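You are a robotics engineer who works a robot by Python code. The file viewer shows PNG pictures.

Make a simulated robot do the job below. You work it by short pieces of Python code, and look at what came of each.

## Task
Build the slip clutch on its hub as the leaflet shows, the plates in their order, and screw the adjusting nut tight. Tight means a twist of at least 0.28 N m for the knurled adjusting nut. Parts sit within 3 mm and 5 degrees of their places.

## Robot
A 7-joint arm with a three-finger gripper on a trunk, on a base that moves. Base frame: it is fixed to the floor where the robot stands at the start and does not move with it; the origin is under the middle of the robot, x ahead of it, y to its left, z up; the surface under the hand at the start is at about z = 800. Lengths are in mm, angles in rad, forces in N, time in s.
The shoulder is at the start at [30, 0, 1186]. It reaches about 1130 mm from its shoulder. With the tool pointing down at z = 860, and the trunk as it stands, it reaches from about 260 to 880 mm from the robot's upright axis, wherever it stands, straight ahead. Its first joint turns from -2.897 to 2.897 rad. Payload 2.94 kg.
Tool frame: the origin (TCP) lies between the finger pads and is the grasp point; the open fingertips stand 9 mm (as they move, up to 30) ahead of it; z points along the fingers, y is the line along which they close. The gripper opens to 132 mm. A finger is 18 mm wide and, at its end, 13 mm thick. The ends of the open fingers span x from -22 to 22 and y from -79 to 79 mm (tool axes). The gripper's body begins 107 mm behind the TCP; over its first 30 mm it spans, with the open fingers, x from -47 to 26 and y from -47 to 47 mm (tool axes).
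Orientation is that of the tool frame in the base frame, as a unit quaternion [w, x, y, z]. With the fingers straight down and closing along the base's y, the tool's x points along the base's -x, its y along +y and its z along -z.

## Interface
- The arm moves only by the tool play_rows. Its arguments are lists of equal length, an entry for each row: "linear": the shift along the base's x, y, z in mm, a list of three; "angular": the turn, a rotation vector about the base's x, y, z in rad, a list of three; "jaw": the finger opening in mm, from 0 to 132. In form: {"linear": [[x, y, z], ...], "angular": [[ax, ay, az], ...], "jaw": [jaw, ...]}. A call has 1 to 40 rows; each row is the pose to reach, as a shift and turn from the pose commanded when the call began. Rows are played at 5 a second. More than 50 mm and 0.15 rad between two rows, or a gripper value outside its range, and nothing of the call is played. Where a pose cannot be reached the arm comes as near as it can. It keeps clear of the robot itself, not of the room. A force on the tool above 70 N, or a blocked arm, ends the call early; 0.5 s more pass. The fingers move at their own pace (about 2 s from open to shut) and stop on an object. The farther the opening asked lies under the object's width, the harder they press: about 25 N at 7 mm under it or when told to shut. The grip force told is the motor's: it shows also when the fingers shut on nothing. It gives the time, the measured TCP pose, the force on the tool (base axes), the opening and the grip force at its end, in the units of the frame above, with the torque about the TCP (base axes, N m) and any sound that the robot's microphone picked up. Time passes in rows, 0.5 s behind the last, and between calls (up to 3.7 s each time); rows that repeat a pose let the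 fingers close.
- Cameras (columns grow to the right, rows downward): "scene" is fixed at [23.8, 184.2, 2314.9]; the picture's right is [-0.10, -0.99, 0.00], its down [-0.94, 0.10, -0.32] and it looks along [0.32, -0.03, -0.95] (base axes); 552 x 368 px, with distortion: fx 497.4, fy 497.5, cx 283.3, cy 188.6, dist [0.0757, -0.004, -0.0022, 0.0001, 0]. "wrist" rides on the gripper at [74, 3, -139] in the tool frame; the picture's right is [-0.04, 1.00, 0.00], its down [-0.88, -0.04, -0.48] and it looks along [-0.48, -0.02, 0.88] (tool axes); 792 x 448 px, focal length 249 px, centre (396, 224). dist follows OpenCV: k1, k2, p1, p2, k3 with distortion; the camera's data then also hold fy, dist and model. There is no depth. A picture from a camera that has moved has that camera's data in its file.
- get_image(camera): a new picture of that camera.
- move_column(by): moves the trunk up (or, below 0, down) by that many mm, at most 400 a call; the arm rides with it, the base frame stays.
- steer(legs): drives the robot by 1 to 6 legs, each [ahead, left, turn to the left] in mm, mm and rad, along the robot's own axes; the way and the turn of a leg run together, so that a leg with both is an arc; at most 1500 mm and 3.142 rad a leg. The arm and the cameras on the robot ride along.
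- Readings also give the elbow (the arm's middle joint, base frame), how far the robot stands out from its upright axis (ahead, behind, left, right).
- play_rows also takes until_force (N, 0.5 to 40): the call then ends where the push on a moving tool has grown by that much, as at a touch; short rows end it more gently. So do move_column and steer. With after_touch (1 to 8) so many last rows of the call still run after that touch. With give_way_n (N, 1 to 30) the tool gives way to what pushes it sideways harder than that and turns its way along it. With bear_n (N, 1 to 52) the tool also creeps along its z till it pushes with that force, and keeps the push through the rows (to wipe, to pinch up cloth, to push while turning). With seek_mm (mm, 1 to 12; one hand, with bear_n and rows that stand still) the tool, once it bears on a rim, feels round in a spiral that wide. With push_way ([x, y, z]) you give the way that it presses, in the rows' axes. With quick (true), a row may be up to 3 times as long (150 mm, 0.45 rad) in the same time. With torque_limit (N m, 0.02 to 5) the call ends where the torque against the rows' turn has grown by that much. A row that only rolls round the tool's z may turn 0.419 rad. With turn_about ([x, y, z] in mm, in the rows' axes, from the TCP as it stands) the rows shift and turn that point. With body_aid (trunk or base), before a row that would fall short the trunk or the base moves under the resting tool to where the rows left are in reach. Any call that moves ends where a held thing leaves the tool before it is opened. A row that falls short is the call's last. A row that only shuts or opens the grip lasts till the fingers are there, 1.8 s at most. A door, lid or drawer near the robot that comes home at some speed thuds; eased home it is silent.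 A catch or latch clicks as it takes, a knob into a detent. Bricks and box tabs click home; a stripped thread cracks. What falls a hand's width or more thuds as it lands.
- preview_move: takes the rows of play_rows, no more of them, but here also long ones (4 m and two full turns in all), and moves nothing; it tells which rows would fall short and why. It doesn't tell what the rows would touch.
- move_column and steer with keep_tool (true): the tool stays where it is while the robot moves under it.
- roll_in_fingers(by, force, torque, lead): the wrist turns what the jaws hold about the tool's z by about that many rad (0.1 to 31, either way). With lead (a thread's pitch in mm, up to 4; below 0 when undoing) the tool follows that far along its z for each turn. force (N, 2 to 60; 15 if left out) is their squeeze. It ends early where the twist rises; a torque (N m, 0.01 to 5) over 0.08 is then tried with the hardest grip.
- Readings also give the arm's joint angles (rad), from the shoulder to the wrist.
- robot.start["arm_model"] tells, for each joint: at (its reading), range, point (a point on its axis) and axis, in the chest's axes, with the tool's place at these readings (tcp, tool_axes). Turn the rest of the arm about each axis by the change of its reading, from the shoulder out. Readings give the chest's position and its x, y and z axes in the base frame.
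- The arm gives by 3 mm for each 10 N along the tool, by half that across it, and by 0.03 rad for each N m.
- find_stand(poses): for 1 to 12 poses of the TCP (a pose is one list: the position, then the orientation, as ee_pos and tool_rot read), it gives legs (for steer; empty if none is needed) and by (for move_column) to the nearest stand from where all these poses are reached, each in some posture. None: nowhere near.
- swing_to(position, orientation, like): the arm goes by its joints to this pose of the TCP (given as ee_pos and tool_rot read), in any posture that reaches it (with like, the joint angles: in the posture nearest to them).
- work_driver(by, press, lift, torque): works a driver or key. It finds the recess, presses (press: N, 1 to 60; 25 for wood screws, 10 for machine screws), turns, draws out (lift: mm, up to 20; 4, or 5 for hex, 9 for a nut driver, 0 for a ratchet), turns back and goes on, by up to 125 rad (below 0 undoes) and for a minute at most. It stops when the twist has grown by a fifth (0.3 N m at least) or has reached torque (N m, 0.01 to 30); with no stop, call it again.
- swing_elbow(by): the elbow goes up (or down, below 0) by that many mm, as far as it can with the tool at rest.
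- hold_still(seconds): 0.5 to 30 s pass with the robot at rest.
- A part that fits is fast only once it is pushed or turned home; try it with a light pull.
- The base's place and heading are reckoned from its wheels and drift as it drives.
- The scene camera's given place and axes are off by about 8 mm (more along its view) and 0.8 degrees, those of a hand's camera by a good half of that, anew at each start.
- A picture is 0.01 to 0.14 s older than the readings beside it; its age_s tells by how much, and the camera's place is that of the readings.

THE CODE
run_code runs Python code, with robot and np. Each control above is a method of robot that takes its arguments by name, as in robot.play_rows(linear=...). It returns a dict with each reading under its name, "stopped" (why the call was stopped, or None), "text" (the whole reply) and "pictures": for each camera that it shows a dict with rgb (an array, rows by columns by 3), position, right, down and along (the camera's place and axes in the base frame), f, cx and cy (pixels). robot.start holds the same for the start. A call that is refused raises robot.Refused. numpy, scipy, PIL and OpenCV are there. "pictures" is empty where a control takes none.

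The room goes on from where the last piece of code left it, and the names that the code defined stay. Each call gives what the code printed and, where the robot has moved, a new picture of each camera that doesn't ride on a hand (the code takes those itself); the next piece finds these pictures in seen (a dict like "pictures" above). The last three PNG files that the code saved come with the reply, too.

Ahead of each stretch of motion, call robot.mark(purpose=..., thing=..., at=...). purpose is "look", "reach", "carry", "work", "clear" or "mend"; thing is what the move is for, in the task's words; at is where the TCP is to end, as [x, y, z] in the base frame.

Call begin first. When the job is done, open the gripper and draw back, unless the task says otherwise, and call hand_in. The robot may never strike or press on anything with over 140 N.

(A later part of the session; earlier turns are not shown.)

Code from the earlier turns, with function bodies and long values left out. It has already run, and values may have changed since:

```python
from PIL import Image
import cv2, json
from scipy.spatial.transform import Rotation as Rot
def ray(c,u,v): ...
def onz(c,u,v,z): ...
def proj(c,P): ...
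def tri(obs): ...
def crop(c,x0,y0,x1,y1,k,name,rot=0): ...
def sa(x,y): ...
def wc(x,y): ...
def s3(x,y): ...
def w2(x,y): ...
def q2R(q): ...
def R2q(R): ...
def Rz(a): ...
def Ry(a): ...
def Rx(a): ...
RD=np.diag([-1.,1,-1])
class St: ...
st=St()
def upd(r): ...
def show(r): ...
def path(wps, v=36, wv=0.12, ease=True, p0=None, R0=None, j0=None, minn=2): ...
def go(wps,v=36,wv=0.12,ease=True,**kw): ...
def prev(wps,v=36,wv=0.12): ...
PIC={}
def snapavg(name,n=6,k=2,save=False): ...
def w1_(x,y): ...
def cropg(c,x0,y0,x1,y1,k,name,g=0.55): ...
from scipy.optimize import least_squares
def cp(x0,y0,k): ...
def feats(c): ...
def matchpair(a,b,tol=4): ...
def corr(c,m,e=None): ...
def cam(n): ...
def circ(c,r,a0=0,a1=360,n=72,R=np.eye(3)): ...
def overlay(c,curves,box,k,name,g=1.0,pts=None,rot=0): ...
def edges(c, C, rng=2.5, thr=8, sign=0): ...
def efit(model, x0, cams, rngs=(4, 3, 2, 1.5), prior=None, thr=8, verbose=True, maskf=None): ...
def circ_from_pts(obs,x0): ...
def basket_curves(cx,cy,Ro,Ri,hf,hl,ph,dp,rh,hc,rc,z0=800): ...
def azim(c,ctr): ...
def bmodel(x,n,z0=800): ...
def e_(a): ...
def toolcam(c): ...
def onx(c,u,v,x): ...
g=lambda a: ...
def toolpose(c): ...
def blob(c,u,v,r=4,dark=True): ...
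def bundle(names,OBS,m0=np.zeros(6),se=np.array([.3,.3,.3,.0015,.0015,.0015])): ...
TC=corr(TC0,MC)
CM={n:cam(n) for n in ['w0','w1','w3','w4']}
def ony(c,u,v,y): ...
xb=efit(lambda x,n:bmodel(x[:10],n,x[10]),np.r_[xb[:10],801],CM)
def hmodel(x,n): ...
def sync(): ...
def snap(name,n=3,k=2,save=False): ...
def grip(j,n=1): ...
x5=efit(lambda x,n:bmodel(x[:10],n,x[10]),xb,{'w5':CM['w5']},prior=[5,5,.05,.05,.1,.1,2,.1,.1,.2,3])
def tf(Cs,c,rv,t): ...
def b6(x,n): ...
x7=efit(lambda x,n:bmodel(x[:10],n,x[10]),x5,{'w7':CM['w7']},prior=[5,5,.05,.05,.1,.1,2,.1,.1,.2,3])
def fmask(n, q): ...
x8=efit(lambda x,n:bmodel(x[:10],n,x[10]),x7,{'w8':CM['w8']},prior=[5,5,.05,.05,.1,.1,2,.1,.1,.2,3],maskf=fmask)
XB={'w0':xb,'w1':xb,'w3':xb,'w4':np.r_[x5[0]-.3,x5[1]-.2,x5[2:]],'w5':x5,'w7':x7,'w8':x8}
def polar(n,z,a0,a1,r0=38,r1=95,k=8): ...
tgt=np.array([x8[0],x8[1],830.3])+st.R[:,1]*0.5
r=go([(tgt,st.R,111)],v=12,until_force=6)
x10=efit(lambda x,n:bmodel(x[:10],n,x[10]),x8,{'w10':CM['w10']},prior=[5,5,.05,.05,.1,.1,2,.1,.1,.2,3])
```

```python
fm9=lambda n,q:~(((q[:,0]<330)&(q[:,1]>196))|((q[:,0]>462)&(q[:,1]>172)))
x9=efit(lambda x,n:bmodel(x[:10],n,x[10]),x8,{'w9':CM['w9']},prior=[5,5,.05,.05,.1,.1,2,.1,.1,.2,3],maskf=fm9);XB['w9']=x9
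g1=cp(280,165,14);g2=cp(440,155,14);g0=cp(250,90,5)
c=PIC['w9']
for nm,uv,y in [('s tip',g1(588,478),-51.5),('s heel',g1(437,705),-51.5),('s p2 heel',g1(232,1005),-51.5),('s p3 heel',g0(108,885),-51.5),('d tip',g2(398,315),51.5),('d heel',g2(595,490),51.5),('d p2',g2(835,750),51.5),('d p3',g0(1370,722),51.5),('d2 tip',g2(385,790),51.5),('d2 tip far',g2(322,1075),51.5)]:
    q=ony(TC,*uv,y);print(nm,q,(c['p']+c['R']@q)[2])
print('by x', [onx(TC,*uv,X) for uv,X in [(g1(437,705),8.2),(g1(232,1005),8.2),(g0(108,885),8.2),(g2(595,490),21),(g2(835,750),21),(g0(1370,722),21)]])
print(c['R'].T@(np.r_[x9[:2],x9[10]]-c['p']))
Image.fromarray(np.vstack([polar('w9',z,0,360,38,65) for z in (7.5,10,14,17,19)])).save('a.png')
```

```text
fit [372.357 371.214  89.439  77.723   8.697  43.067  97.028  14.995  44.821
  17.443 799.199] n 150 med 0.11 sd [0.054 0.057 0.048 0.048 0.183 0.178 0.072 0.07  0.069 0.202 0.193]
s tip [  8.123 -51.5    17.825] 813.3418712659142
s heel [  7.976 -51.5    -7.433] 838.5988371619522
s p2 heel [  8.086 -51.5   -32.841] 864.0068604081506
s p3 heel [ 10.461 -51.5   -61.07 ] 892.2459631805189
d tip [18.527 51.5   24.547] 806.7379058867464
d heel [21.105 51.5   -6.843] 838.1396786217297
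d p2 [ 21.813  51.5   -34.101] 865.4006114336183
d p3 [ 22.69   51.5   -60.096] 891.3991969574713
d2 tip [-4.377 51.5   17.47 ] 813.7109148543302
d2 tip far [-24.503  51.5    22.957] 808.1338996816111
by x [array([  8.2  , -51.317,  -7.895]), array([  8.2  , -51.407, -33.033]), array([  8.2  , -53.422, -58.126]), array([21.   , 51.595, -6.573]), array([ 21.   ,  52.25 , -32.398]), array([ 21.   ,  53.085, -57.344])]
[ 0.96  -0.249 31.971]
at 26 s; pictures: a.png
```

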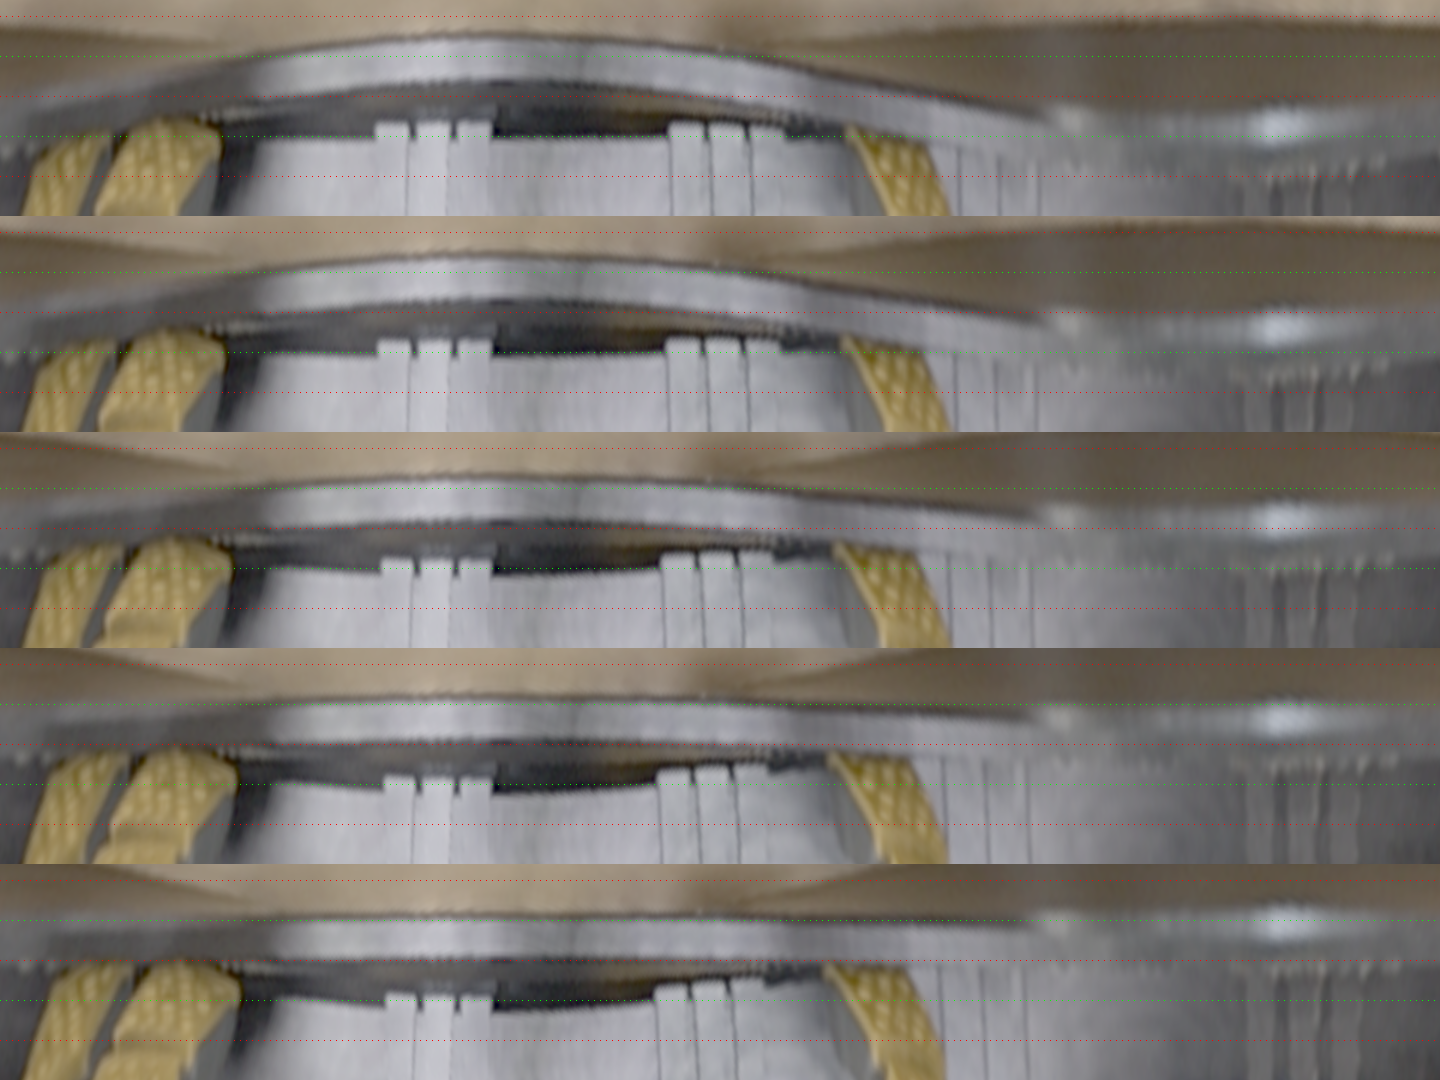

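```python
robot.mark(purpose='mend',thing='basket',at=[372.3,370,829])
st.jaw=0
tgt=np.array([(x9[0]+x10[0])/2,(x9[1]+x10[1])/2,845])
Rc=Rz(x10[6]+36-90)@RD
r=robot.play_rows(linear=[list((tgt-st.p)*[1,1,.3])],angular=[list(Rot.from_matrix(Rc@st.R.T).as_rotvec())],jaw=[108]);st.jaw=108;upd(r);show(r)
c=snap('w11')
x11=efit(lambda x,n:bmodel(x[:10],n,x[10]),x8,{'w11':CM['w11']},prior=[5,5,.05,.05,.1,.1,2,.1,.1,.2,3],maskf=fm9)
print(st.R.T@(np.r_[x11[:2],x11[10]]-st.p))
```

```text
t 27.7 stop None p [372.4, 370.0, 850.2] q [0.002, -0.37, 0.929, 0.001] F [-0.5, -0.4, -0.6] T [-0.02, -0.05, 0.0] w 74.1 0.0 J [-0.824, 0.459, 0.485, 1.817, -0.002, 0.368, 0.068]
    {"joints allow a turn about the tool's z of": [2.967, -2.967]}
w11 tcp [372.686 369.329 849.695] x [-0.727 -0.686 -0.003] y [-0.686  0.727 -0.002] z [ 0.003  0.    -1.   ]
fit [372.993 368.365  89.433  77.737   7.175  41.442  97.138  14.352  43.992
  17.5   800.57 ] n 157 med 0.13 sd [0.054 0.059 0.048 0.05  0.179 0.101 0.064 0.055 0.066 0.244 0.142]
[ 0.563 -0.802 49.126]
at 28 s; pictures: scene
```

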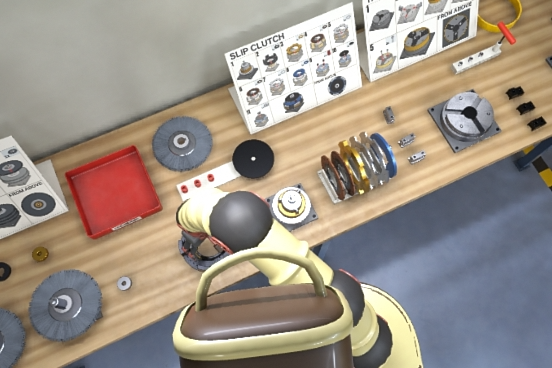

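```python
def rel(ds,jaw,angs=None,**kw):
    ds=[list(map(float,d)) for d in ds];n=len(ds)
    jaw=[float(jaw)]*n if np.isscalar(jaw) else [float(j) for j in jaw]
    angs=[[0,0,0]]*n if angs is None else [list(map(float,a)) for a in angs]
    r=robot.play_rows(linear=ds,angular=angs,jaw=jaw,**kw);st.jaw=jaw[-1];upd(r);show(r);return r
d=st.R@np.array([.56,-.8,0]);d[2]=0
r=rel([d+[0,0,-z] for z in (4,8,12,15,17,18.5,20,21,22,23,24,25,26)],108,until_force=4)
c=snap('w12')
x12=efit(lambda x,n:bmodel(x[:10],n,x[10]),x11,{'w12':CM['w12']},prior=[5,5,.05,.05,.1,.1,2,.1,.1,.2,3],maskf=fm9)
print(st.R.T@(np.r_[x12[:2],x12[10]]-st.p))
```

```text
t 30.9 stop stopped in row 12: the force on the tool changed by as much as was asked; the commanded pose now lies on the row's line, as far along as the tool got p [373.0, 368.6, 830.6] q [0.0, -0.369, 0.929, 0.002] F [-0.2, -0.3, 6.2] T [-0.25, -0.18, 0.16] w 102.3 9.8 J [-0.82, 0.496, 0.499, 1.796, 0.005, 0.344, 0.058]
    {"joints allow a turn about the tool's z of": [2.967, -2.967], 'stopped in row 12': "the force on the tool changed by as much as was asked; the commanded pose now lies on the row's line, as far along as the tool got"}
w12 tcp [372.363 368.095 831.857] x [-0.726 -0.687 -0.002] y [-0.687  0.726 -0.   ] z [ 0.002  0.001 -1.   ]
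fit [372.676 368.121  89.441  77.727   7.228  41.481  96.582  14.991  43.969
  17.478 801.873] n 138 med 0.12 sd [0.053 0.051 0.048 0.05  0.107 0.094 0.072 0.071 0.054 0.195 0.118]
[-0.182 -0.196 29.984]
at 31 s; pictures: scene
```

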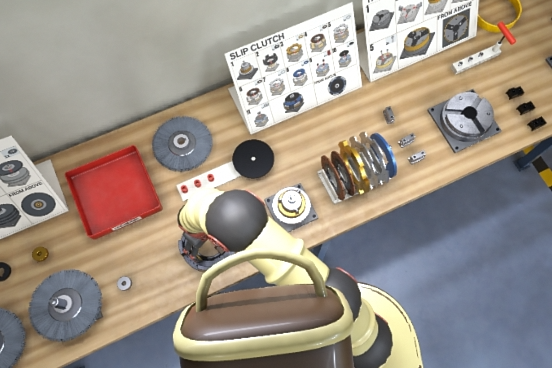

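```python
cropg(PIC['w11'],250,90,560,320,4,'a.png',.5)
cropg(PIC['w12'],250,90,560,320,5,'b.png',.5)
print(r['text'])
```

```text
clock: 30.9
ee_pos: [373.0, 368.6, 830.6]
tool_rot: [0.0, -0.369, 0.929, 0.002]
contact_force: [-0.2, -0.3, 6.2]
wrist_torque: [-0.25, -0.18, 0.16]
gripper_width: 102.3
grip_force: 9.8
joint angles: [-0.82, 0.496, 0.499, 1.796, 0.005, 0.344, 0.058]
elbow: [247.0, 233.8, 1474.9]
joints allow a turn about the tool's z of: [2.967, -2.967]
trunk travel left (down, up): [-256.0, 284.0]
robot x, y, heading: [2.3, -0.6, -0.002]
stands out: [437.0, 270.0, 435.0, 270.0]
chest position: [2.7, 4.4, 1192.0]
chest axes: [[1.0, 0.0, -0.003], [0.0, 1.0, -0.0039], [0.003, 0.0039, 1.0]]
stopped in row 12: the force on the tool changed by as much as was asked; the commanded pose now lies on the row's line, as far along as the tool got
at 31 s; pictures: a.png, b.png
```

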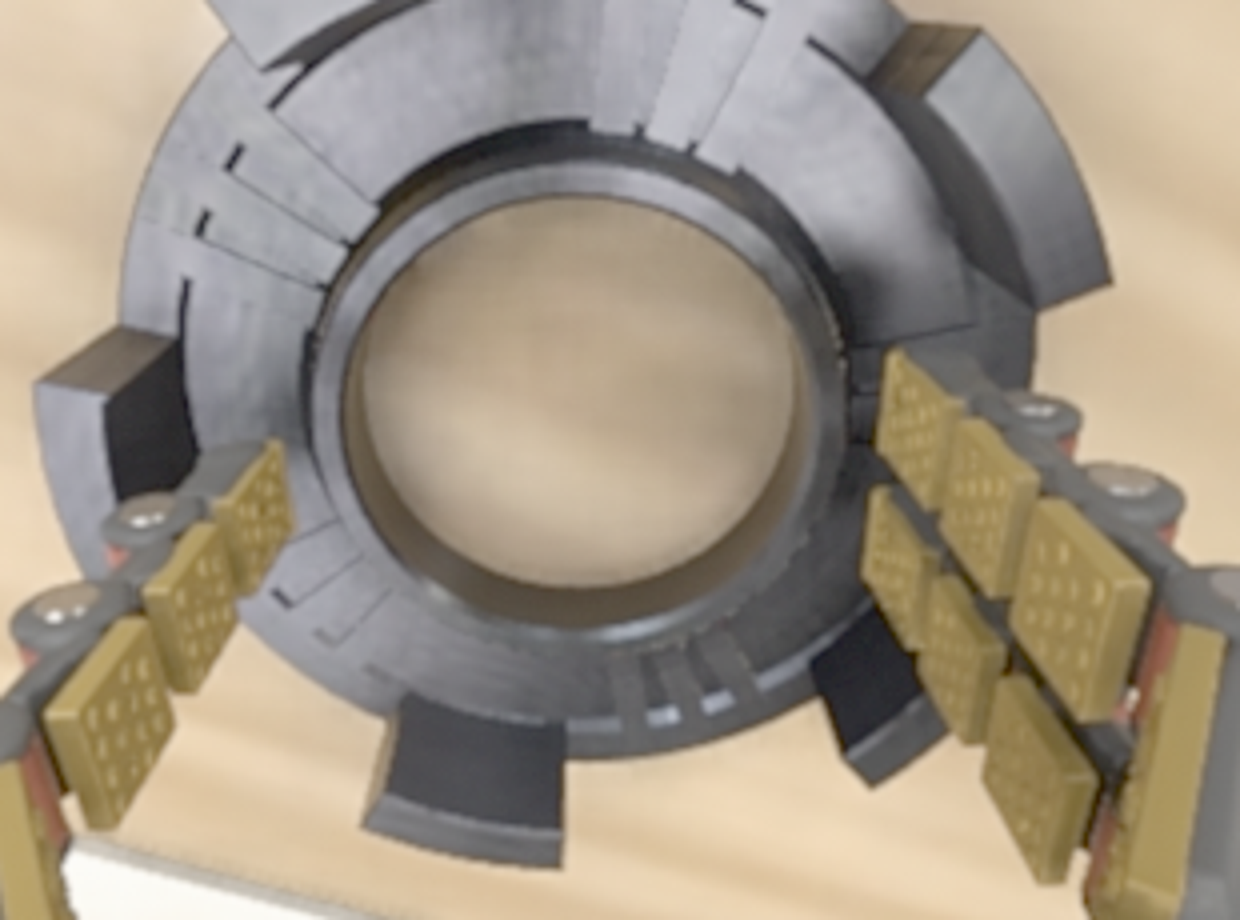

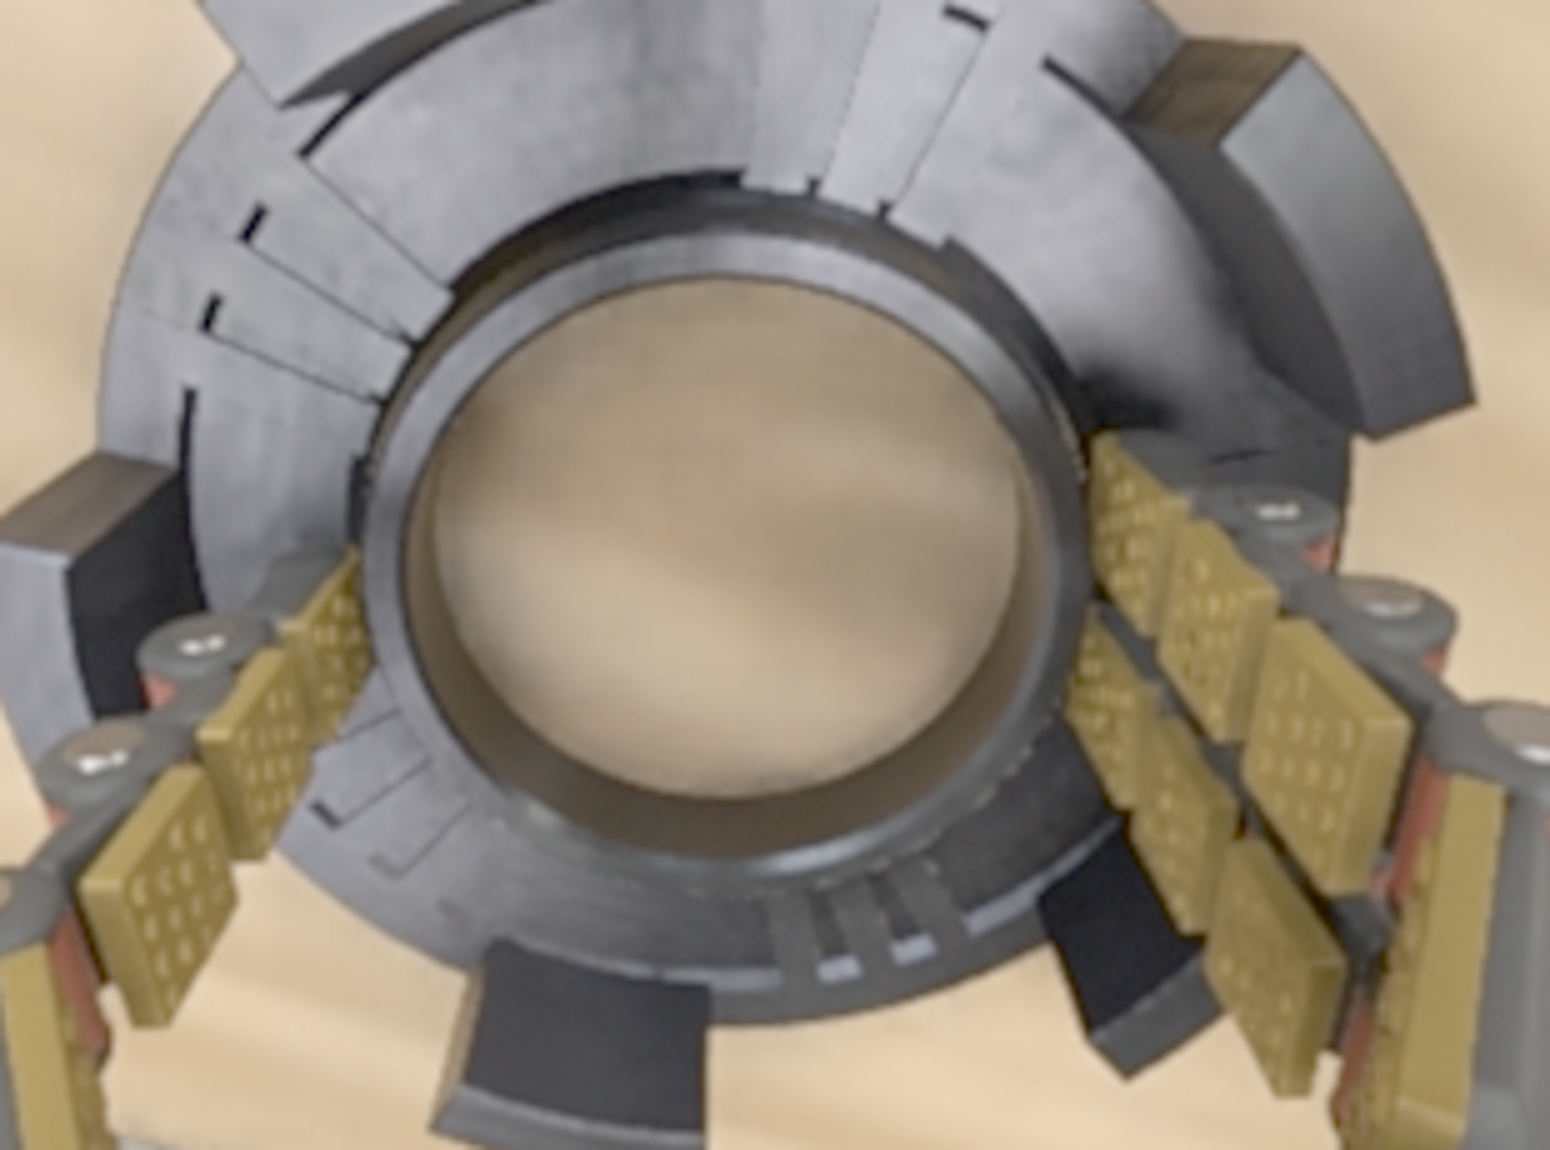

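```python
grip(0)
def btool(name,x0,maskf=fm9):
    c=snap(name,n=2)
    bc=np.array([x0[0],x0[1],x0[10]])
    x=efit(lambda x,n:tf(bmodel(x0[:10],n,x0[10]),bc,np.radians(x[3:]),x[:3]),np.zeros(6),{name:c},maskf=maskf,verbose=False,rngs=(5,4,3,2,1.5))
    print('basket',bc+x[:3],'rot',x[3:],'in tool',st.R.T@(bc+x[:3]-st.p));return x
btool('w13',x12)
robot.mark(purpose='carry',thing='basket',at=[457,103.5,878])
r=rel([[0,0,2],[0,0,4],[0,0,4],[0,0,4]],0)
btool('w14',x12)
```

```text
t 31.9 stop None p [373.0, 368.6, 830.7] q [0.003, -0.369, 0.929, 0.003] F [-1.9, 0.2, 5.8] T [0.05, 0.09, 0.18] w 102.3 24.9 J [-0.82, 0.494, 0.501, 1.798, 0.005, 0.339, 0.059]
    {'mean force': [-0.55, -0.74, 5.55], "joints allow a turn about the tool's z of": [2.967, -2.967]}
w13 tcp [372.063 369.59  830.987] x [-0.727 -0.687 -0.007] y [-0.687  0.727  0.002] z [ 0.003  0.006 -1.   ]
basket [372.35  369.623 800.872] rot [-0.065 -0.091 -0.076] in tool [-0.032 -0.233 30.116]
t 32.8 stop None p [372.8, 368.4, 831.1] q [0.003, -0.369, 0.929, 0.003] F [-0.3, 1.2, -2.4] T [0.0, 0.01, 0.09] w 102.3 24.4 J [-0.82, 0.49, 0.503, 1.801, 0.009, 0.335, 0.056]
    {'mean force': [-0.22, 0.34, -1.82], "joints allow a turn about the tool's z of": [2.967, -2.967]}
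w14 tcp [371.875 369.527 831.4  ] x [-0.727 -0.687 -0.007] y [-0.687  0.727  0.003] z [ 0.003  0.007 -1.   ]
basket [372.192 369.632 800.938] rot [-0.047 -0.064 -0.032] in tool [-0.093 -0.235 30.464]
at 33 s; pictures: scene
```

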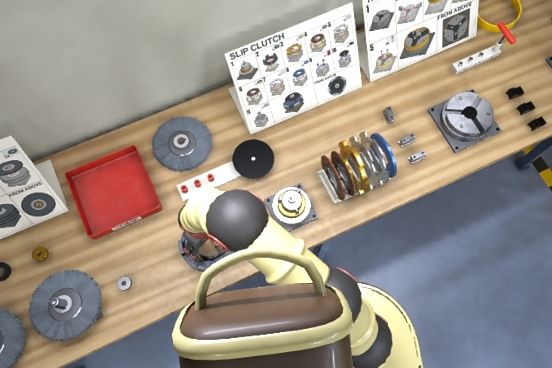

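```python
for i in range(4):
    r=rel([[0,0,2],[0,0,3],[0,0,3]],0)
    x=btool('w15',x12)
    zt=(st.R.T@(np.r_[x12[:2],x12[10]]+x[:3]-st.p))[2]
    if zt>32.5 or r['stopped']: break
```

```text
t 33.5 stop None p [371.8, 367.9, 832.9] q [0.002, -0.37, 0.929, 0.003] F [-0.4, 0.5, -11.2] T [0.16, 0.08, 0.04] w 102.1 24.4 J [-0.82, 0.487, 0.503, 1.805, 0.009, 0.337, 0.054]
    {"joints allow a turn about the tool's z of": [2.967, -2.967]}
w15 tcp [371.659 367.07  831.552] x [-0.727 -0.687 -0.003] y [-0.687  0.727  0.002] z [ 0.001  0.004 -1.   ]
basket [372.    367.111 800.757] rot [-0.174 -0.033  0.047] in tool [-0.169 -0.255 30.795]
t 34.5 stop None p [372.4, 367.6, 833.0] q [0.002, -0.37, 0.929, 0.002] F [0.0, 0.0, -17.9] T [-0.02, -0.06, 0.0] w 102.1 24.6 J [-0.82, 0.483, 0.503, 1.806, 0.007, 0.337, 0.056]
    {"joints allow a turn about the tool's z of": [2.967, -2.967]}
w15 tcp [371.845 367.812 831.796] x [-0.727 -0.687 -0.004] y [-0.687  0.727  0.003] z [ 0.001  0.005 -1.   ]
basket [372.18  367.908 800.223] rot [-0.049 -0.088  0.125] in tool [-0.18  -0.241 31.574]
t 35.2 stop None p [372.6, 368.2, 836.9] q [0.002, -0.37, 0.929, 0.002] F [0.2, 0.2, -16.1] T [-0.02, -0.01, 0.01] w 101.2 22.0 J [-0.822, 0.478, 0.499, 1.808, 0.003, 0.342, 0.059]
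    {"joints allow a turn about the tool's z of": [2.967, -2.967]}
w15 tcp [371.258 367.995 835.876] x [-0.726 -0.687 -0.005] y [-0.687  0.726  0.001] z [ 0.003  0.004 -1.   ]
basket [371.598 368.033 800.478] rot [-0.129 -0.086  0.201] in tool [-0.092 -0.243 35.399]
at 35 s; pictures: scene
```

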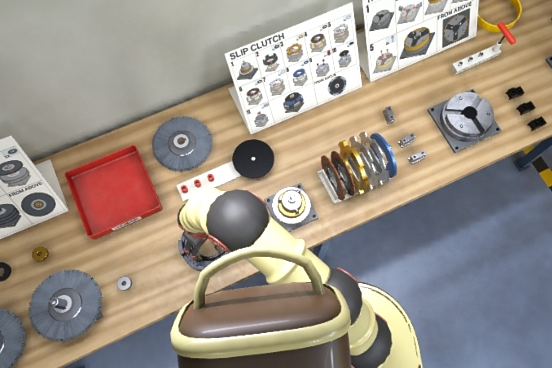

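```python
robot.mark(purpose='mend',thing='basket',at=[372,368,830])
rel([[0,0,-3]],105.5)
rel([[0,0,0]],105.5) if st.r['gripper_width']<104 else None
sync()
ang=x12[6]+.3-np.degrees(np.arctan2(st.R[1,1],st.R[0,1]));print(ang)
n=7
rel([[0,0,2]]*n,105.5,[[0,0,np.radians(ang)*s] for s in (.08,.24,.42,.6,.78,.93,1)])
x=btool('w16',x12)
Image.fromarray(PIC['w16']['rgb']).crop((250,50,560,320)).resize((1240,1080),Image.BICUBIC).save('a.png')
```

```text
t 36.4 stop None p [373.0, 368.8, 838.6] q [0.002, -0.37, 0.929, 0.002] F [0.1, -0.1, -0.4] T [0.02, 0.01, -0.01] w 105.5 0.1 J [-0.822, 0.478, 0.497, 1.805, 0.005, 0.353, 0.059]
    {"joints allow a turn about the tool's z of": [2.967, -2.967]}
-36.46865394035834
t 38.1 stop None p [372.4, 368.4, 839.8] q [0.004, -0.061, 0.998, -0.001] F [0.4, 0.8, -0.5] T [0.0, 0.01, 0.0] w 105.5 0.1 J [-0.824, 0.471, 0.501, 1.803, -0.014, 0.356, 0.716]
    {"joints allow a turn about the tool's z of": [2.269, -3.665]}
w16 tcp [372.065 368.975 841.116] x [-0.992 -0.123 -0.004] y [-0.123  0.992 -0.003] z [ 0.004 -0.002 -1.   ]
basket [372.197 368.348 802.405] rot [-1.542  0.034  0.48 ] in tool [ 0.106 -0.529 38.712]
at 38 s; pictures: scene, a.png
```

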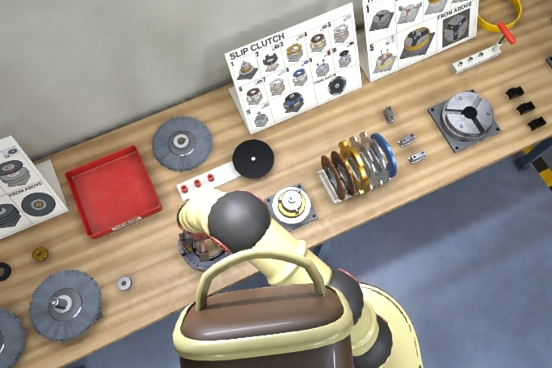

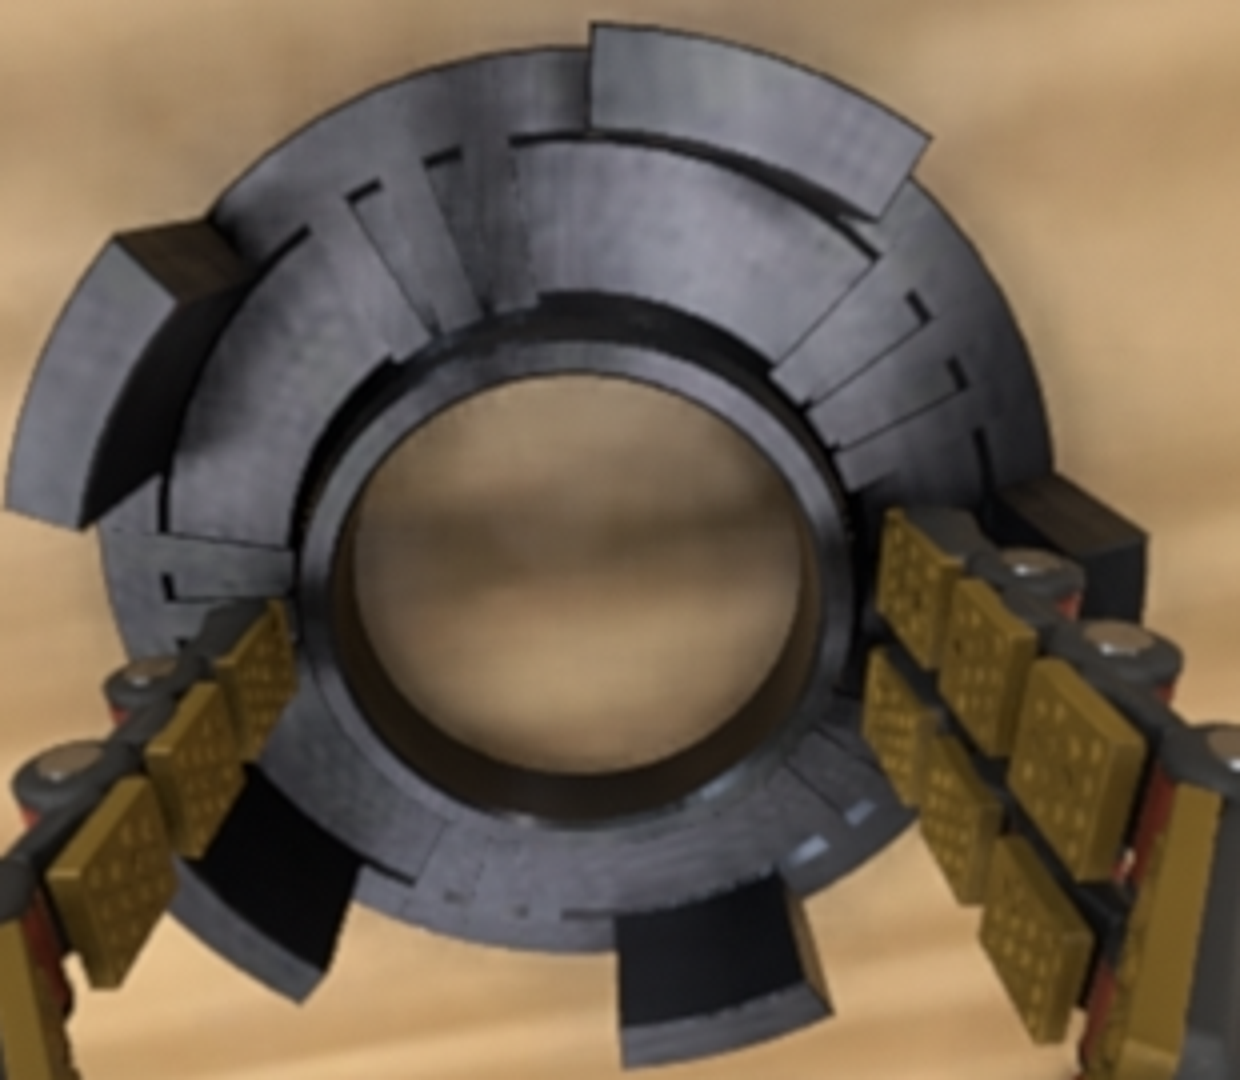

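```python
from scipy.spatial import ConvexHull
def tipz(w): 
    y=w/2+13.5; return 29.6-(76-np.sqrt(76**2-(y-27.5)**2))
def gmask(w,pad=3):
    m=np.zeros((448,792),np.uint8);t=tipz(w)
    def box(P):
        u=proj(TC,np.array(P));cv2.fillConvexPoly(m,np.round(u[ConvexHull(u).vertices]).astype(np.int32),1)
    for s,xw in((-1,9.5),(1,22)):
        box([[x,s*y,z] for x in(-xw,xw) for y,z in[(w/2-.5,t+1),(w/2+13.5,t+1),(w/2+21,t-22),(w/2+22,t-88),(w/2-.5,t-80)]])
        box([[x,s*y,z] for x in(-xw,xw) for y,z in[(w/2+22,t-80),(w/2+3,t-80),(18,-112),(47,-112)]])
    m[350:,250:580]=1;m[332:,505:580]=1
    cv2.fillConvexPoly(m,np.array([[130,448],[195,375],[600,368],[665,448]],np.int32),1)
    return cv2.dilate(m,np.ones((2*pad+1,2*pad+1),np.uint8))
def maskfun(w):
    m=gmask(w)
    return lambda n,q:m[np.clip(np.round(q[:,1]).astype(int),0,447),np.clip(np.round(q[:,0]).astype(int),0,791)]==0
BS=np.array([89.4,77.7,41.4,14.4,44.0,17.5,9.0,50.3,19.0,55.3,9.5])  # Ro Ri hl dp rh hc hf rc ht rg hg
def binside(P,s=BS):
    r=np.hypot(P[...,0],P[...,1]);a=(np.degrees(np.arctan2(P[...,1],P[...,0]))+36)%72-36;z=P[...,2]
    return (z>0)&(((r>s[4]+.3)&(r<s[0]-.3)&(z<s[6]-.5))|((r>s[4]+.3)&(r<51.5)&(z<s[5]-.3))|((r>s[1]-.5)&(r<s[0]+.5)&(abs(a)<s[3]+.7)&(z<s[2]-.6)))
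def bcurves(s):
    Ro,Ri,hl,dp,rh,hc,hf,rc,ht,rg,hg=s
    L=[(circ([0,0,0],rh,n=90),'in_face'),(circ([0,0,hc],rh,n=90),'in_back'),(circ([0,0,0],Ro,n=120),'out_face'),(circ([0,0,ht],rc,n=90),'out_face')]
    for i in range(5):
        a=72*i
        L.append((circ([0,0,hl],Ro,a-dp+2,a+dp-2,12),'out_back'))
        L.append((circ([0,0,hl],Ri,a-dp+2,a+dp-2,12),'in_back'))
        L.append((circ([0,0,hf],Ro,a+dp+3,a+72-dp-3,16),'out_back'))
        L.append((circ([0,0,hg],rg,a-19,a+19,12),'out_face'))
        for sg in(-1,1): L.append((np.array([0,0,hl])+np.linspace(Ri+2,Ro-2,5)[:,None]*e_(a+sg*dp),'any'))
    return L
def visible(C,kind,cl,inside):
    d=cl-C;dn=d/np.linalg.norm(d,axis=1)[:,None];nr=C*[1,1,0];nr=nr/np.linalg.norm(nr,axis=1)[:,None];f=(nr*dn).sum(1)
    ok={'in_face':f<-.03,'in_back':f>.0,'out_face':f>.06,'out_back':f<.0,'any':f<2}[kind]
    t=np.arange(2.5,90,1.5);return ok&~inside(C[:,None]+dn[:,None]*t[None,:,None]).any(1)
def posefit(views,curves,inside,s0,sprior=None,rngs=(4,3,2,1.5),pprior=None,thr=7):
    # views: list of [cam,mask,t,R]; returns updated poses and shape
    s=np.array(s0,float);V=[list(v) for v in views];V0=[list(v) for v in views];N=len(V)
    for rng in rngs:
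        E=[]
        for c,mf,t,R in V:
            e=[];cl=R.T@(c['position']-t)
            for C,kind in curves(s):
                q,nn,ok=edges(c,C@R.T+t,rng,thr);ok&=visible(C,kind,cl,inside)
                if mf: ok&=mf(0,q)
                e.append((q,nn,ok))
            ok=np.concatenate([a[2] for a in e]);E.append((np.vstack([a[0] for a in e])[ok],np.vstack([a[1] for a in e])[ok],ok))
        def res(x):
            ss=s+x[6*N:] if sprior is not None else s
            C=np.vstack([a for a,_ in curves(ss)]);out=[]
            for j,((c,mf,t,R),(q,nn,ok)) in enumerate(zip(V,E)):
                R2=Rot.from_rotvec(np.radians(x[6*j+3:6*j+6])).as_matrix()@R
                out.append(((proj(c,C[ok]@R2.T+t+x[6*j:6*j+3])-q)*nn).sum(1)/.3)
                if pprior is not None: out.append(np.r_[t+x[6*j:6*j+3]-V0[j][2],np.degrees(Rot.from_matrix(R2@V0[j][3].T).as_rotvec())]/pprior)
            if sprior is not None: out.append((ss-s0)/sprior)
            return np.concatenate(out)
        so=least_squares(res,np.zeros(6*N+(len(s) if sprior is not None else 0)),loss='cauchy');x=so.x
        for j in range(N):
            V[j][2]=V[j][2]+x[6*j:6*j+3];V[j][3]=Rot.from_rotvec(np.radians(x[6*j+3:6*j+6])).as_matrix()@V[j][3]
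        if sprior is not None: s=s+x[6*N:]
    print('  n',len(so.fun),'med px',round(np.median(abs(so.fun))*.3,2))
    return V,s
def rdesc(R): return np.array([np.degrees(R[0,2]),np.degrees(R[1,2]),np.degrees(np.arctan2(R[1,0],R[0,0]))])
vs=[[CM[n],maskfun(w),np.array([372.3,368.6,800.5]),Rz(97)] for n,w in [('w4',28),('w5',23),('w7',13.5),('w8',111),('w11',108),('w14',102),('w16',105.5)]]
V,BS2=posefit(vs,bcurves,binside,BS,np.array([.05,1,1,1,1,1,2,1,1,1,2]))
print(BS2)
for v in V: print(v[2],rdesc(v[3]))
```

```text
n 1557 med px 0.13
[89.401 77.735 41.266 14.348 43.882 17.762  7.592 49.428 18.085 55.3
  9.5  ]
[371.963 368.64  800.804] [ 0.119 -0.081 97.119]
[372.877 368.774 800.518] [-0.069 -0.046 97.242]
[372.258 369.325 799.992] [-0.045  0.098 97.625]
[371.997 370.053 801.168] [-0.139  0.472 97.357]
[372.931 368.241 800.827] [-0.203  0.486 96.969]
[372.145 369.562 801.011] [-0.203  0.218 97.095]
[372.841 367.884 801.786] [ 0.117  0.349 97.523]
at 38 s; pictures: none, as the robot has not moved
```

```python
BS=BS2.copy()
bt,bR=V[-1][2],V[-1][3]
def btrack(name,w=None,follow=False):
    global bt,bR,b_in
    c=snap(name,n=2)
    if follow: bt,bR=st.p+st.R@b_in[0],st.R@b_in[1]
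    Vv,_=posefit([[c,maskfun(w or st.r['gripper_width']),bt,bR]],bcurves,binside,BS,rngs=(6,4,3,2,1.5))
    bt,bR=Vv[0][2],Vv[0][3];b_in=(st.R.T@(bt-st.p),st.R.T@bR)
    print('basket',bt,'tilt/yaw',rdesc(bR),'in tool',b_in[0],'axis in tool',np.degrees(b_in[1][:2,2]),'TCP in basket',bR.T@(st.p-bt))
bi=st.R.T@(bt-st.p);print(bi)
d=st.R@np.array([bi[0],bi[1]-1.0,0]);d[2]=-(bi[2]-29.8)
robot.mark(purpose='reach',thing='basket',at=(st.p+d).tolist())
rel([d*s for s in(.25,.55,.8,.95,1)],105.5)
btrack('w17')
AX=e_(97.2+90)
def tilt(deg,piv,jaw,n=None,lin=np.zeros(3),ax=None,**kw):
    ax=AX if ax is None else ax
    n=n or max(2,int(abs(deg)/1.5+1));ss=np.arange(1,n+1)/n
    return rel([lin*s for s in ss],jaw,[ax*np.radians(deg)*s for s in ss],turn_about=[float(v) for v in piv],**kw)
tilt(7,st.R@np.array([0,59,19.]),105.5)
btrack('w18')
```

```text
[-0.474 -1.067 39.335]
t 39.3 stop None p [373.7, 366.3, 831.2] q [0.004, -0.062, 0.998, 0.0] F [-1.6, -0.3, 0.4] T [0.02, 0.04, -0.02] w 105.5 0.1 J [-0.822, 0.487, 0.51, 1.794, -0.016, 0.34, 0.71]
    {"joints allow a turn about the tool's z of": [2.269, -3.665]}
w17 tcp [372.956 367.119 831.716] x [-0.992 -0.123 -0.005] y [-0.123  0.992 -0.004] z [ 0.006 -0.003 -1.   ]
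  n 228 med px 0.13
basket [372.789 367.525 801.698] tilt/yaw [ 0.015  0.439 97.38 ] in tool [ 0.279  0.536 30.015] axis in tool [-0.38   0.219] TCP in basket [-0.651 -0.076 30.014]
t 40.8 stop None p [373.2, 368.5, 838.3] q [0.008, -0.063, 0.996, -0.061] F [0.4, 0.9, -0.2] T [0.02, 0.01, 0.02] w 105.5 0.1 J [-0.871, 0.511, 0.487, 1.747, -0.204, 0.476, 0.932]
    {"joints allow a turn about the tool's z of": [2.094, -3.84]}
w18 tcp [373.171 367.793 839.369] x [-0.992 -0.124 -0.007] y [-0.122  0.985 -0.124] z [ 0.022 -0.122 -0.992]
  n 233 med px 0.12
basket [373.334 366.442 802.37 ] tilt/yaw [ 0.061  0.219 97.581] in tool [ 0.248  3.236 36.882] axis in tool [-0.461 -6.895] TCP in basket [ 1.226  0.041 37.004]
at 41 s; pictures: scene
```

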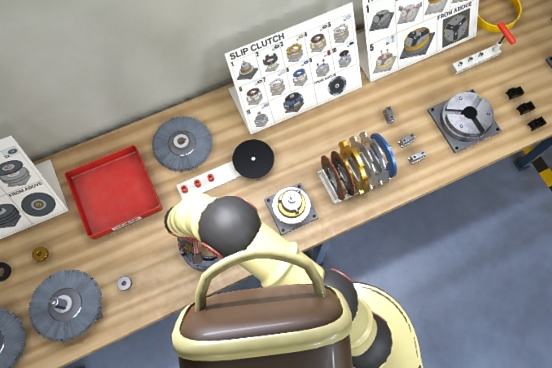

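```python
robot.mark(purpose='work',thing='basket',at=(st.p+[0,0,5]).tolist())
tilt(9,st.R@np.array([0,58,19.]),105.5,n=10,torque_limit=0.5)
btrack('w19')
cropg(PIC['w19'],380,110,600,320,6,'a.png',.5)
```

```text
t 42.8 stop stopped in row 9: the torque grew by the amount asked; the commanded pose is now the measured one p [373.6, 372.3, 843.8] q [0.01, -0.063, 0.992, -0.106] F [0.8, -1.9, 0.9] T [0.14, -0.03, -0.04] w 104.9 0.1 J [-0.908, 0.541, 0.469, 1.698, -0.281, 0.593, 1.028]
    {"joints allow a turn about the tool's z of": [1.92, -4.014], 'stopped in row 9': 'the torque grew by the amount asked; the commanded pose is now the measured one'}
w19 tcp [372.648 370.262 844.755] x [-0.992 -0.126 -0.006] y [-0.121  0.969 -0.213] z [ 0.033 -0.211 -0.977]
  n 251 med px 0.13
basket [372.675 366.111 801.75 ] tilt/yaw [ 0.081  0.001 97.491] in tool [ 0.748  5.153 42.89 ] axis in tool [ -0.418 -12.24 ] TCP in basket [ 4.126 -0.454 43.006]
at 43 s; pictures: scene, a.png
```

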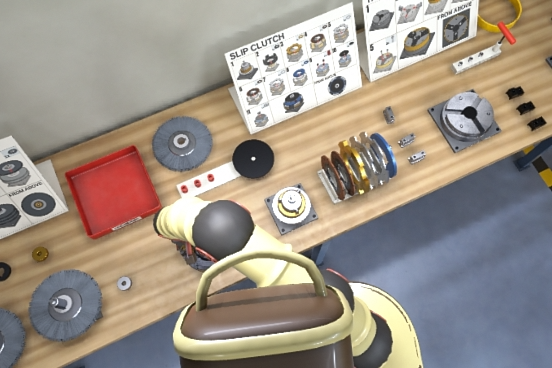

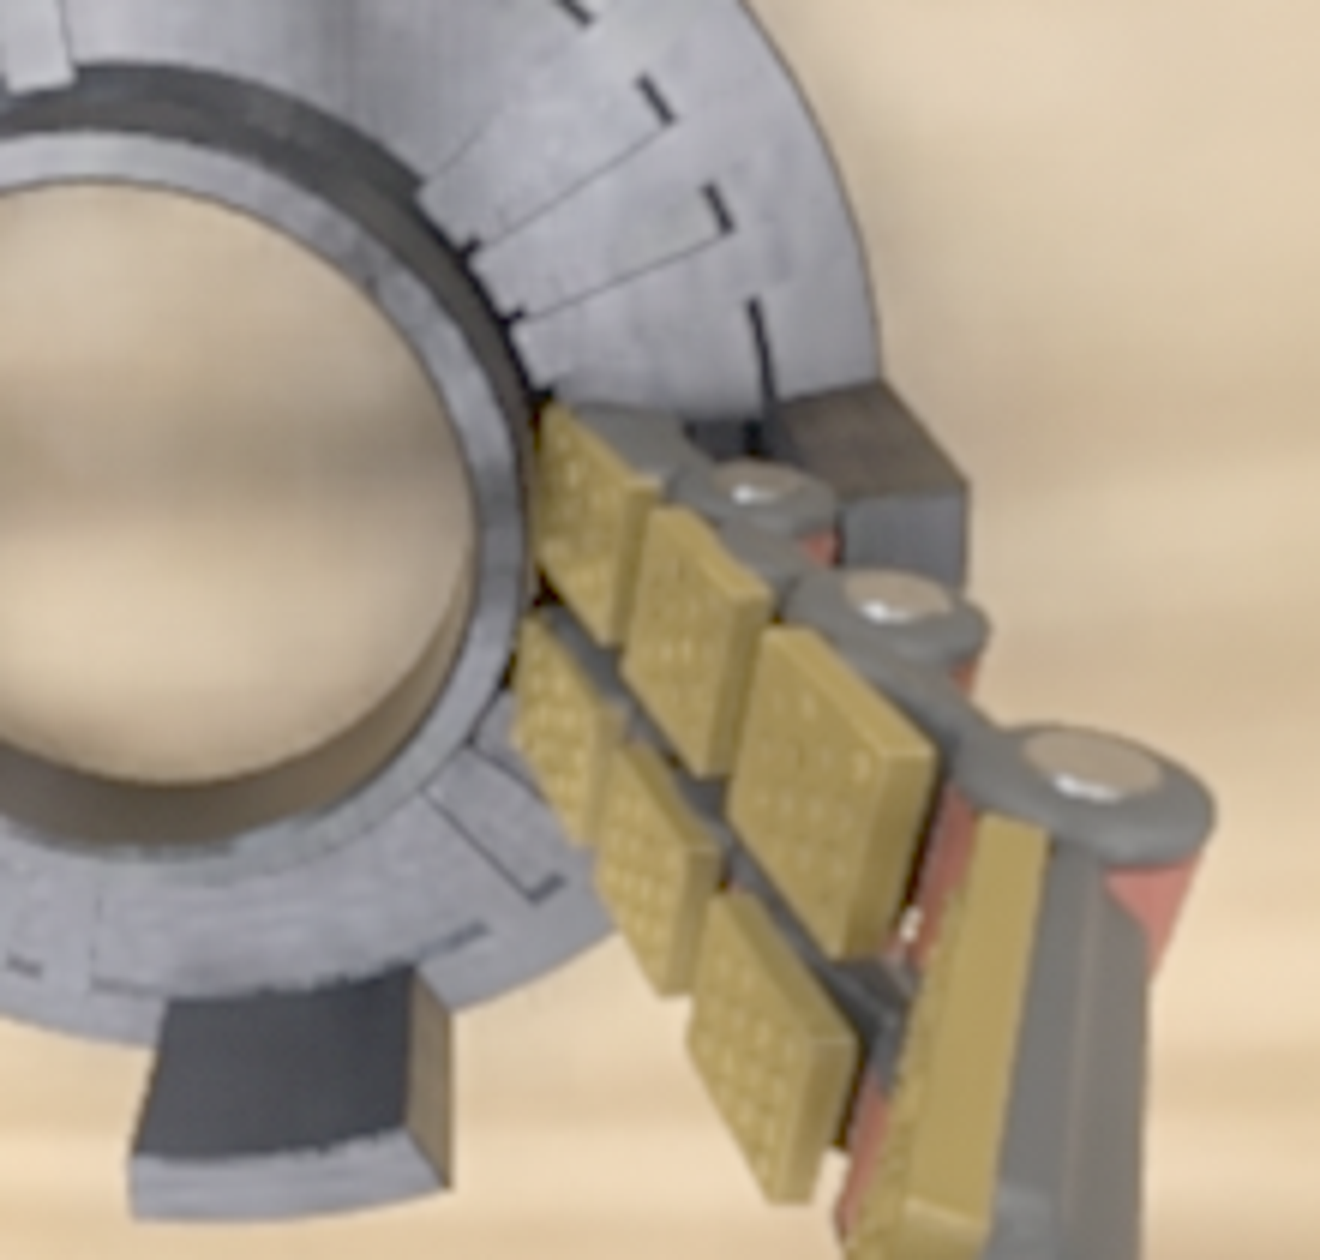

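```python
piv=st.R@np.array([0,58,19.])
rel([[0,0,-1.5],[0,0,-2],[0,0,-2],[0,0,-1.5],[0,0,-1],[0,0,-1],[0,0,-1]],105,[AX*np.radians(a) for a in(0,0,1,2,3,3,3)],turn_about=piv.tolist())
btrack('w20')
```

```text
t 44.3 stop None p [373.5, 372.8, 846.2] q [0.01, -0.063, 0.991, -0.118] F [1.5, -5.5, 1.6] T [1.1, 0.15, 0.01] w 104.1 0.0 J [-0.918, 0.55, 0.464, 1.686, -0.295, 0.623, 1.044]
    {'mean force': [0.56, -6.29, 1.63], "joints allow a turn about the tool's z of": [1.92, -4.014]}
w20 tcp [373.684 371.415 846.394] x [-0.992 -0.128 -0.005] y [-0.123  0.964 -0.236] z [ 0.035 -0.234 -0.972]
  n 250 med px 0.14
basket [373.664 366.403 801.846] tilt/yaw [ 0.167  0.126 97.46 ] in tool [ 0.883  5.697 44.457] axis in tool [ -0.465 -13.435] TCP in basket [ 4.886 -0.53  44.559]
at 44 s; pictures: scene
```

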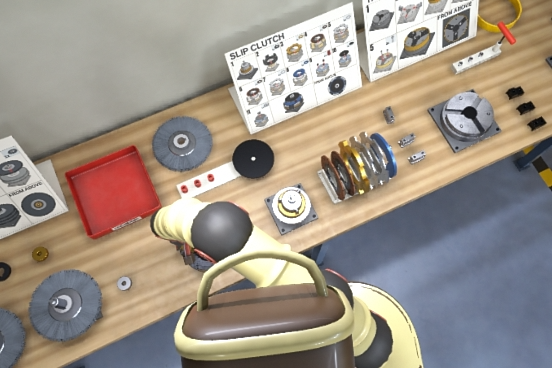

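```python
def tipin():
    w=st.r['gripper_width'];P=st.p+st.R@np.array([0,w/2,tipz(w)-1]);return bR.T@(P-bt)
robot.mark(purpose='carry',thing='basket',at=[457,103.5,893])
rel([np.array([0,0,z])-e_(97)*min(1,z/5) for z in (2,5,8,11,14,16,16,16)],105)
btrack('w21');print('tip',tipin())
btrack('w22');print('tip',tipin())
```

```text
t 46.0 stop None p [371.7, 372.2, 856.8] q [0.012, -0.062, 0.989, -0.133] F [-0.3, 0.4, -19.3] T [0.14, -0.02, 0.02] w 104.1 0.1 J [-0.927, 0.538, 0.457, 1.689, -0.314, 0.665, 1.07]
    {'mean force': [-0.31, 0.34, -19.51], "joints allow a turn about the tool's z of": [1.92, -4.014]}
w21 tcp [372.367 371.575 856.727] x [-0.992 -0.126 -0.007] y [-0.12   0.956 -0.268] z [ 0.041 -0.265 -0.963]
  n 132 med px 0.22
basket [371.405 365.243 805.729] tilt/yaw [ 4.665  0.189 97.346] in tool [ 2.115  7.746 50.768] axis in tool [ -5.058 -15.699] TCP in basket [ 6.523  2.378 50.928]
tip [51.501 -0.527 19.055]
w22 tcp [372.367 371.575 856.727] x [-0.992 -0.126 -0.007] y [-0.12   0.956 -0.268] z [ 0.041 -0.265 -0.963]
  n 135 med px 0.24
basket [371.426 365.23  805.846] tilt/yaw [ 4.586  0.264 97.353] in tool [ 2.095  7.699 50.659] axis in tool [ -4.989 -15.619] TCP in basket [ 6.462  2.327 50.821]
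tip [51.488 -0.54  19.012]
at 46 s; pictures: scene
```

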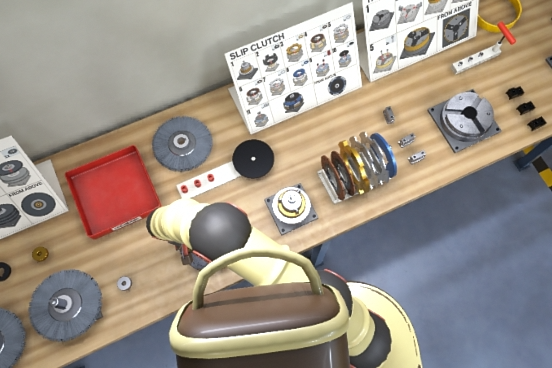

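```python
Vv,_=posefit([[CM['w20'],maskfun(104),np.array([373.66,366.4,801.85]),Rz(97.46)]],bcurves,binside,BS)
b_in=(PIC['w20']['R'].T@(Vv[0][2]-PIC['w20']['p']),PIC['w20']['R'].T@Vv[0][3])
btrack('w22',follow=True);print('tip',tipin())
overlay(CM['w22'],[C@bR.T+bt for C,_ in bcurves(BS)],(260,30,580,300),5,'a.png',.5);
```

```text
n 250 med px 0.14
w22 tcp [372.367 371.575 856.727] x [-0.992 -0.126 -0.007] y [-0.12   0.956 -0.268] z [ 0.041 -0.265 -0.963]
  n 204 med px 0.16
basket [372.646 365.136 812.123] tilt/yaw [-0.213  1.908 97.379] in tool [ 0.852  5.779 44.687] axis in tool [ -0.437 -13.516] TCP in basket [ 4.924 -0.523 44.795]
tip [51.167 -0.875 14.647]
at 46 s; pictures: a.png
```

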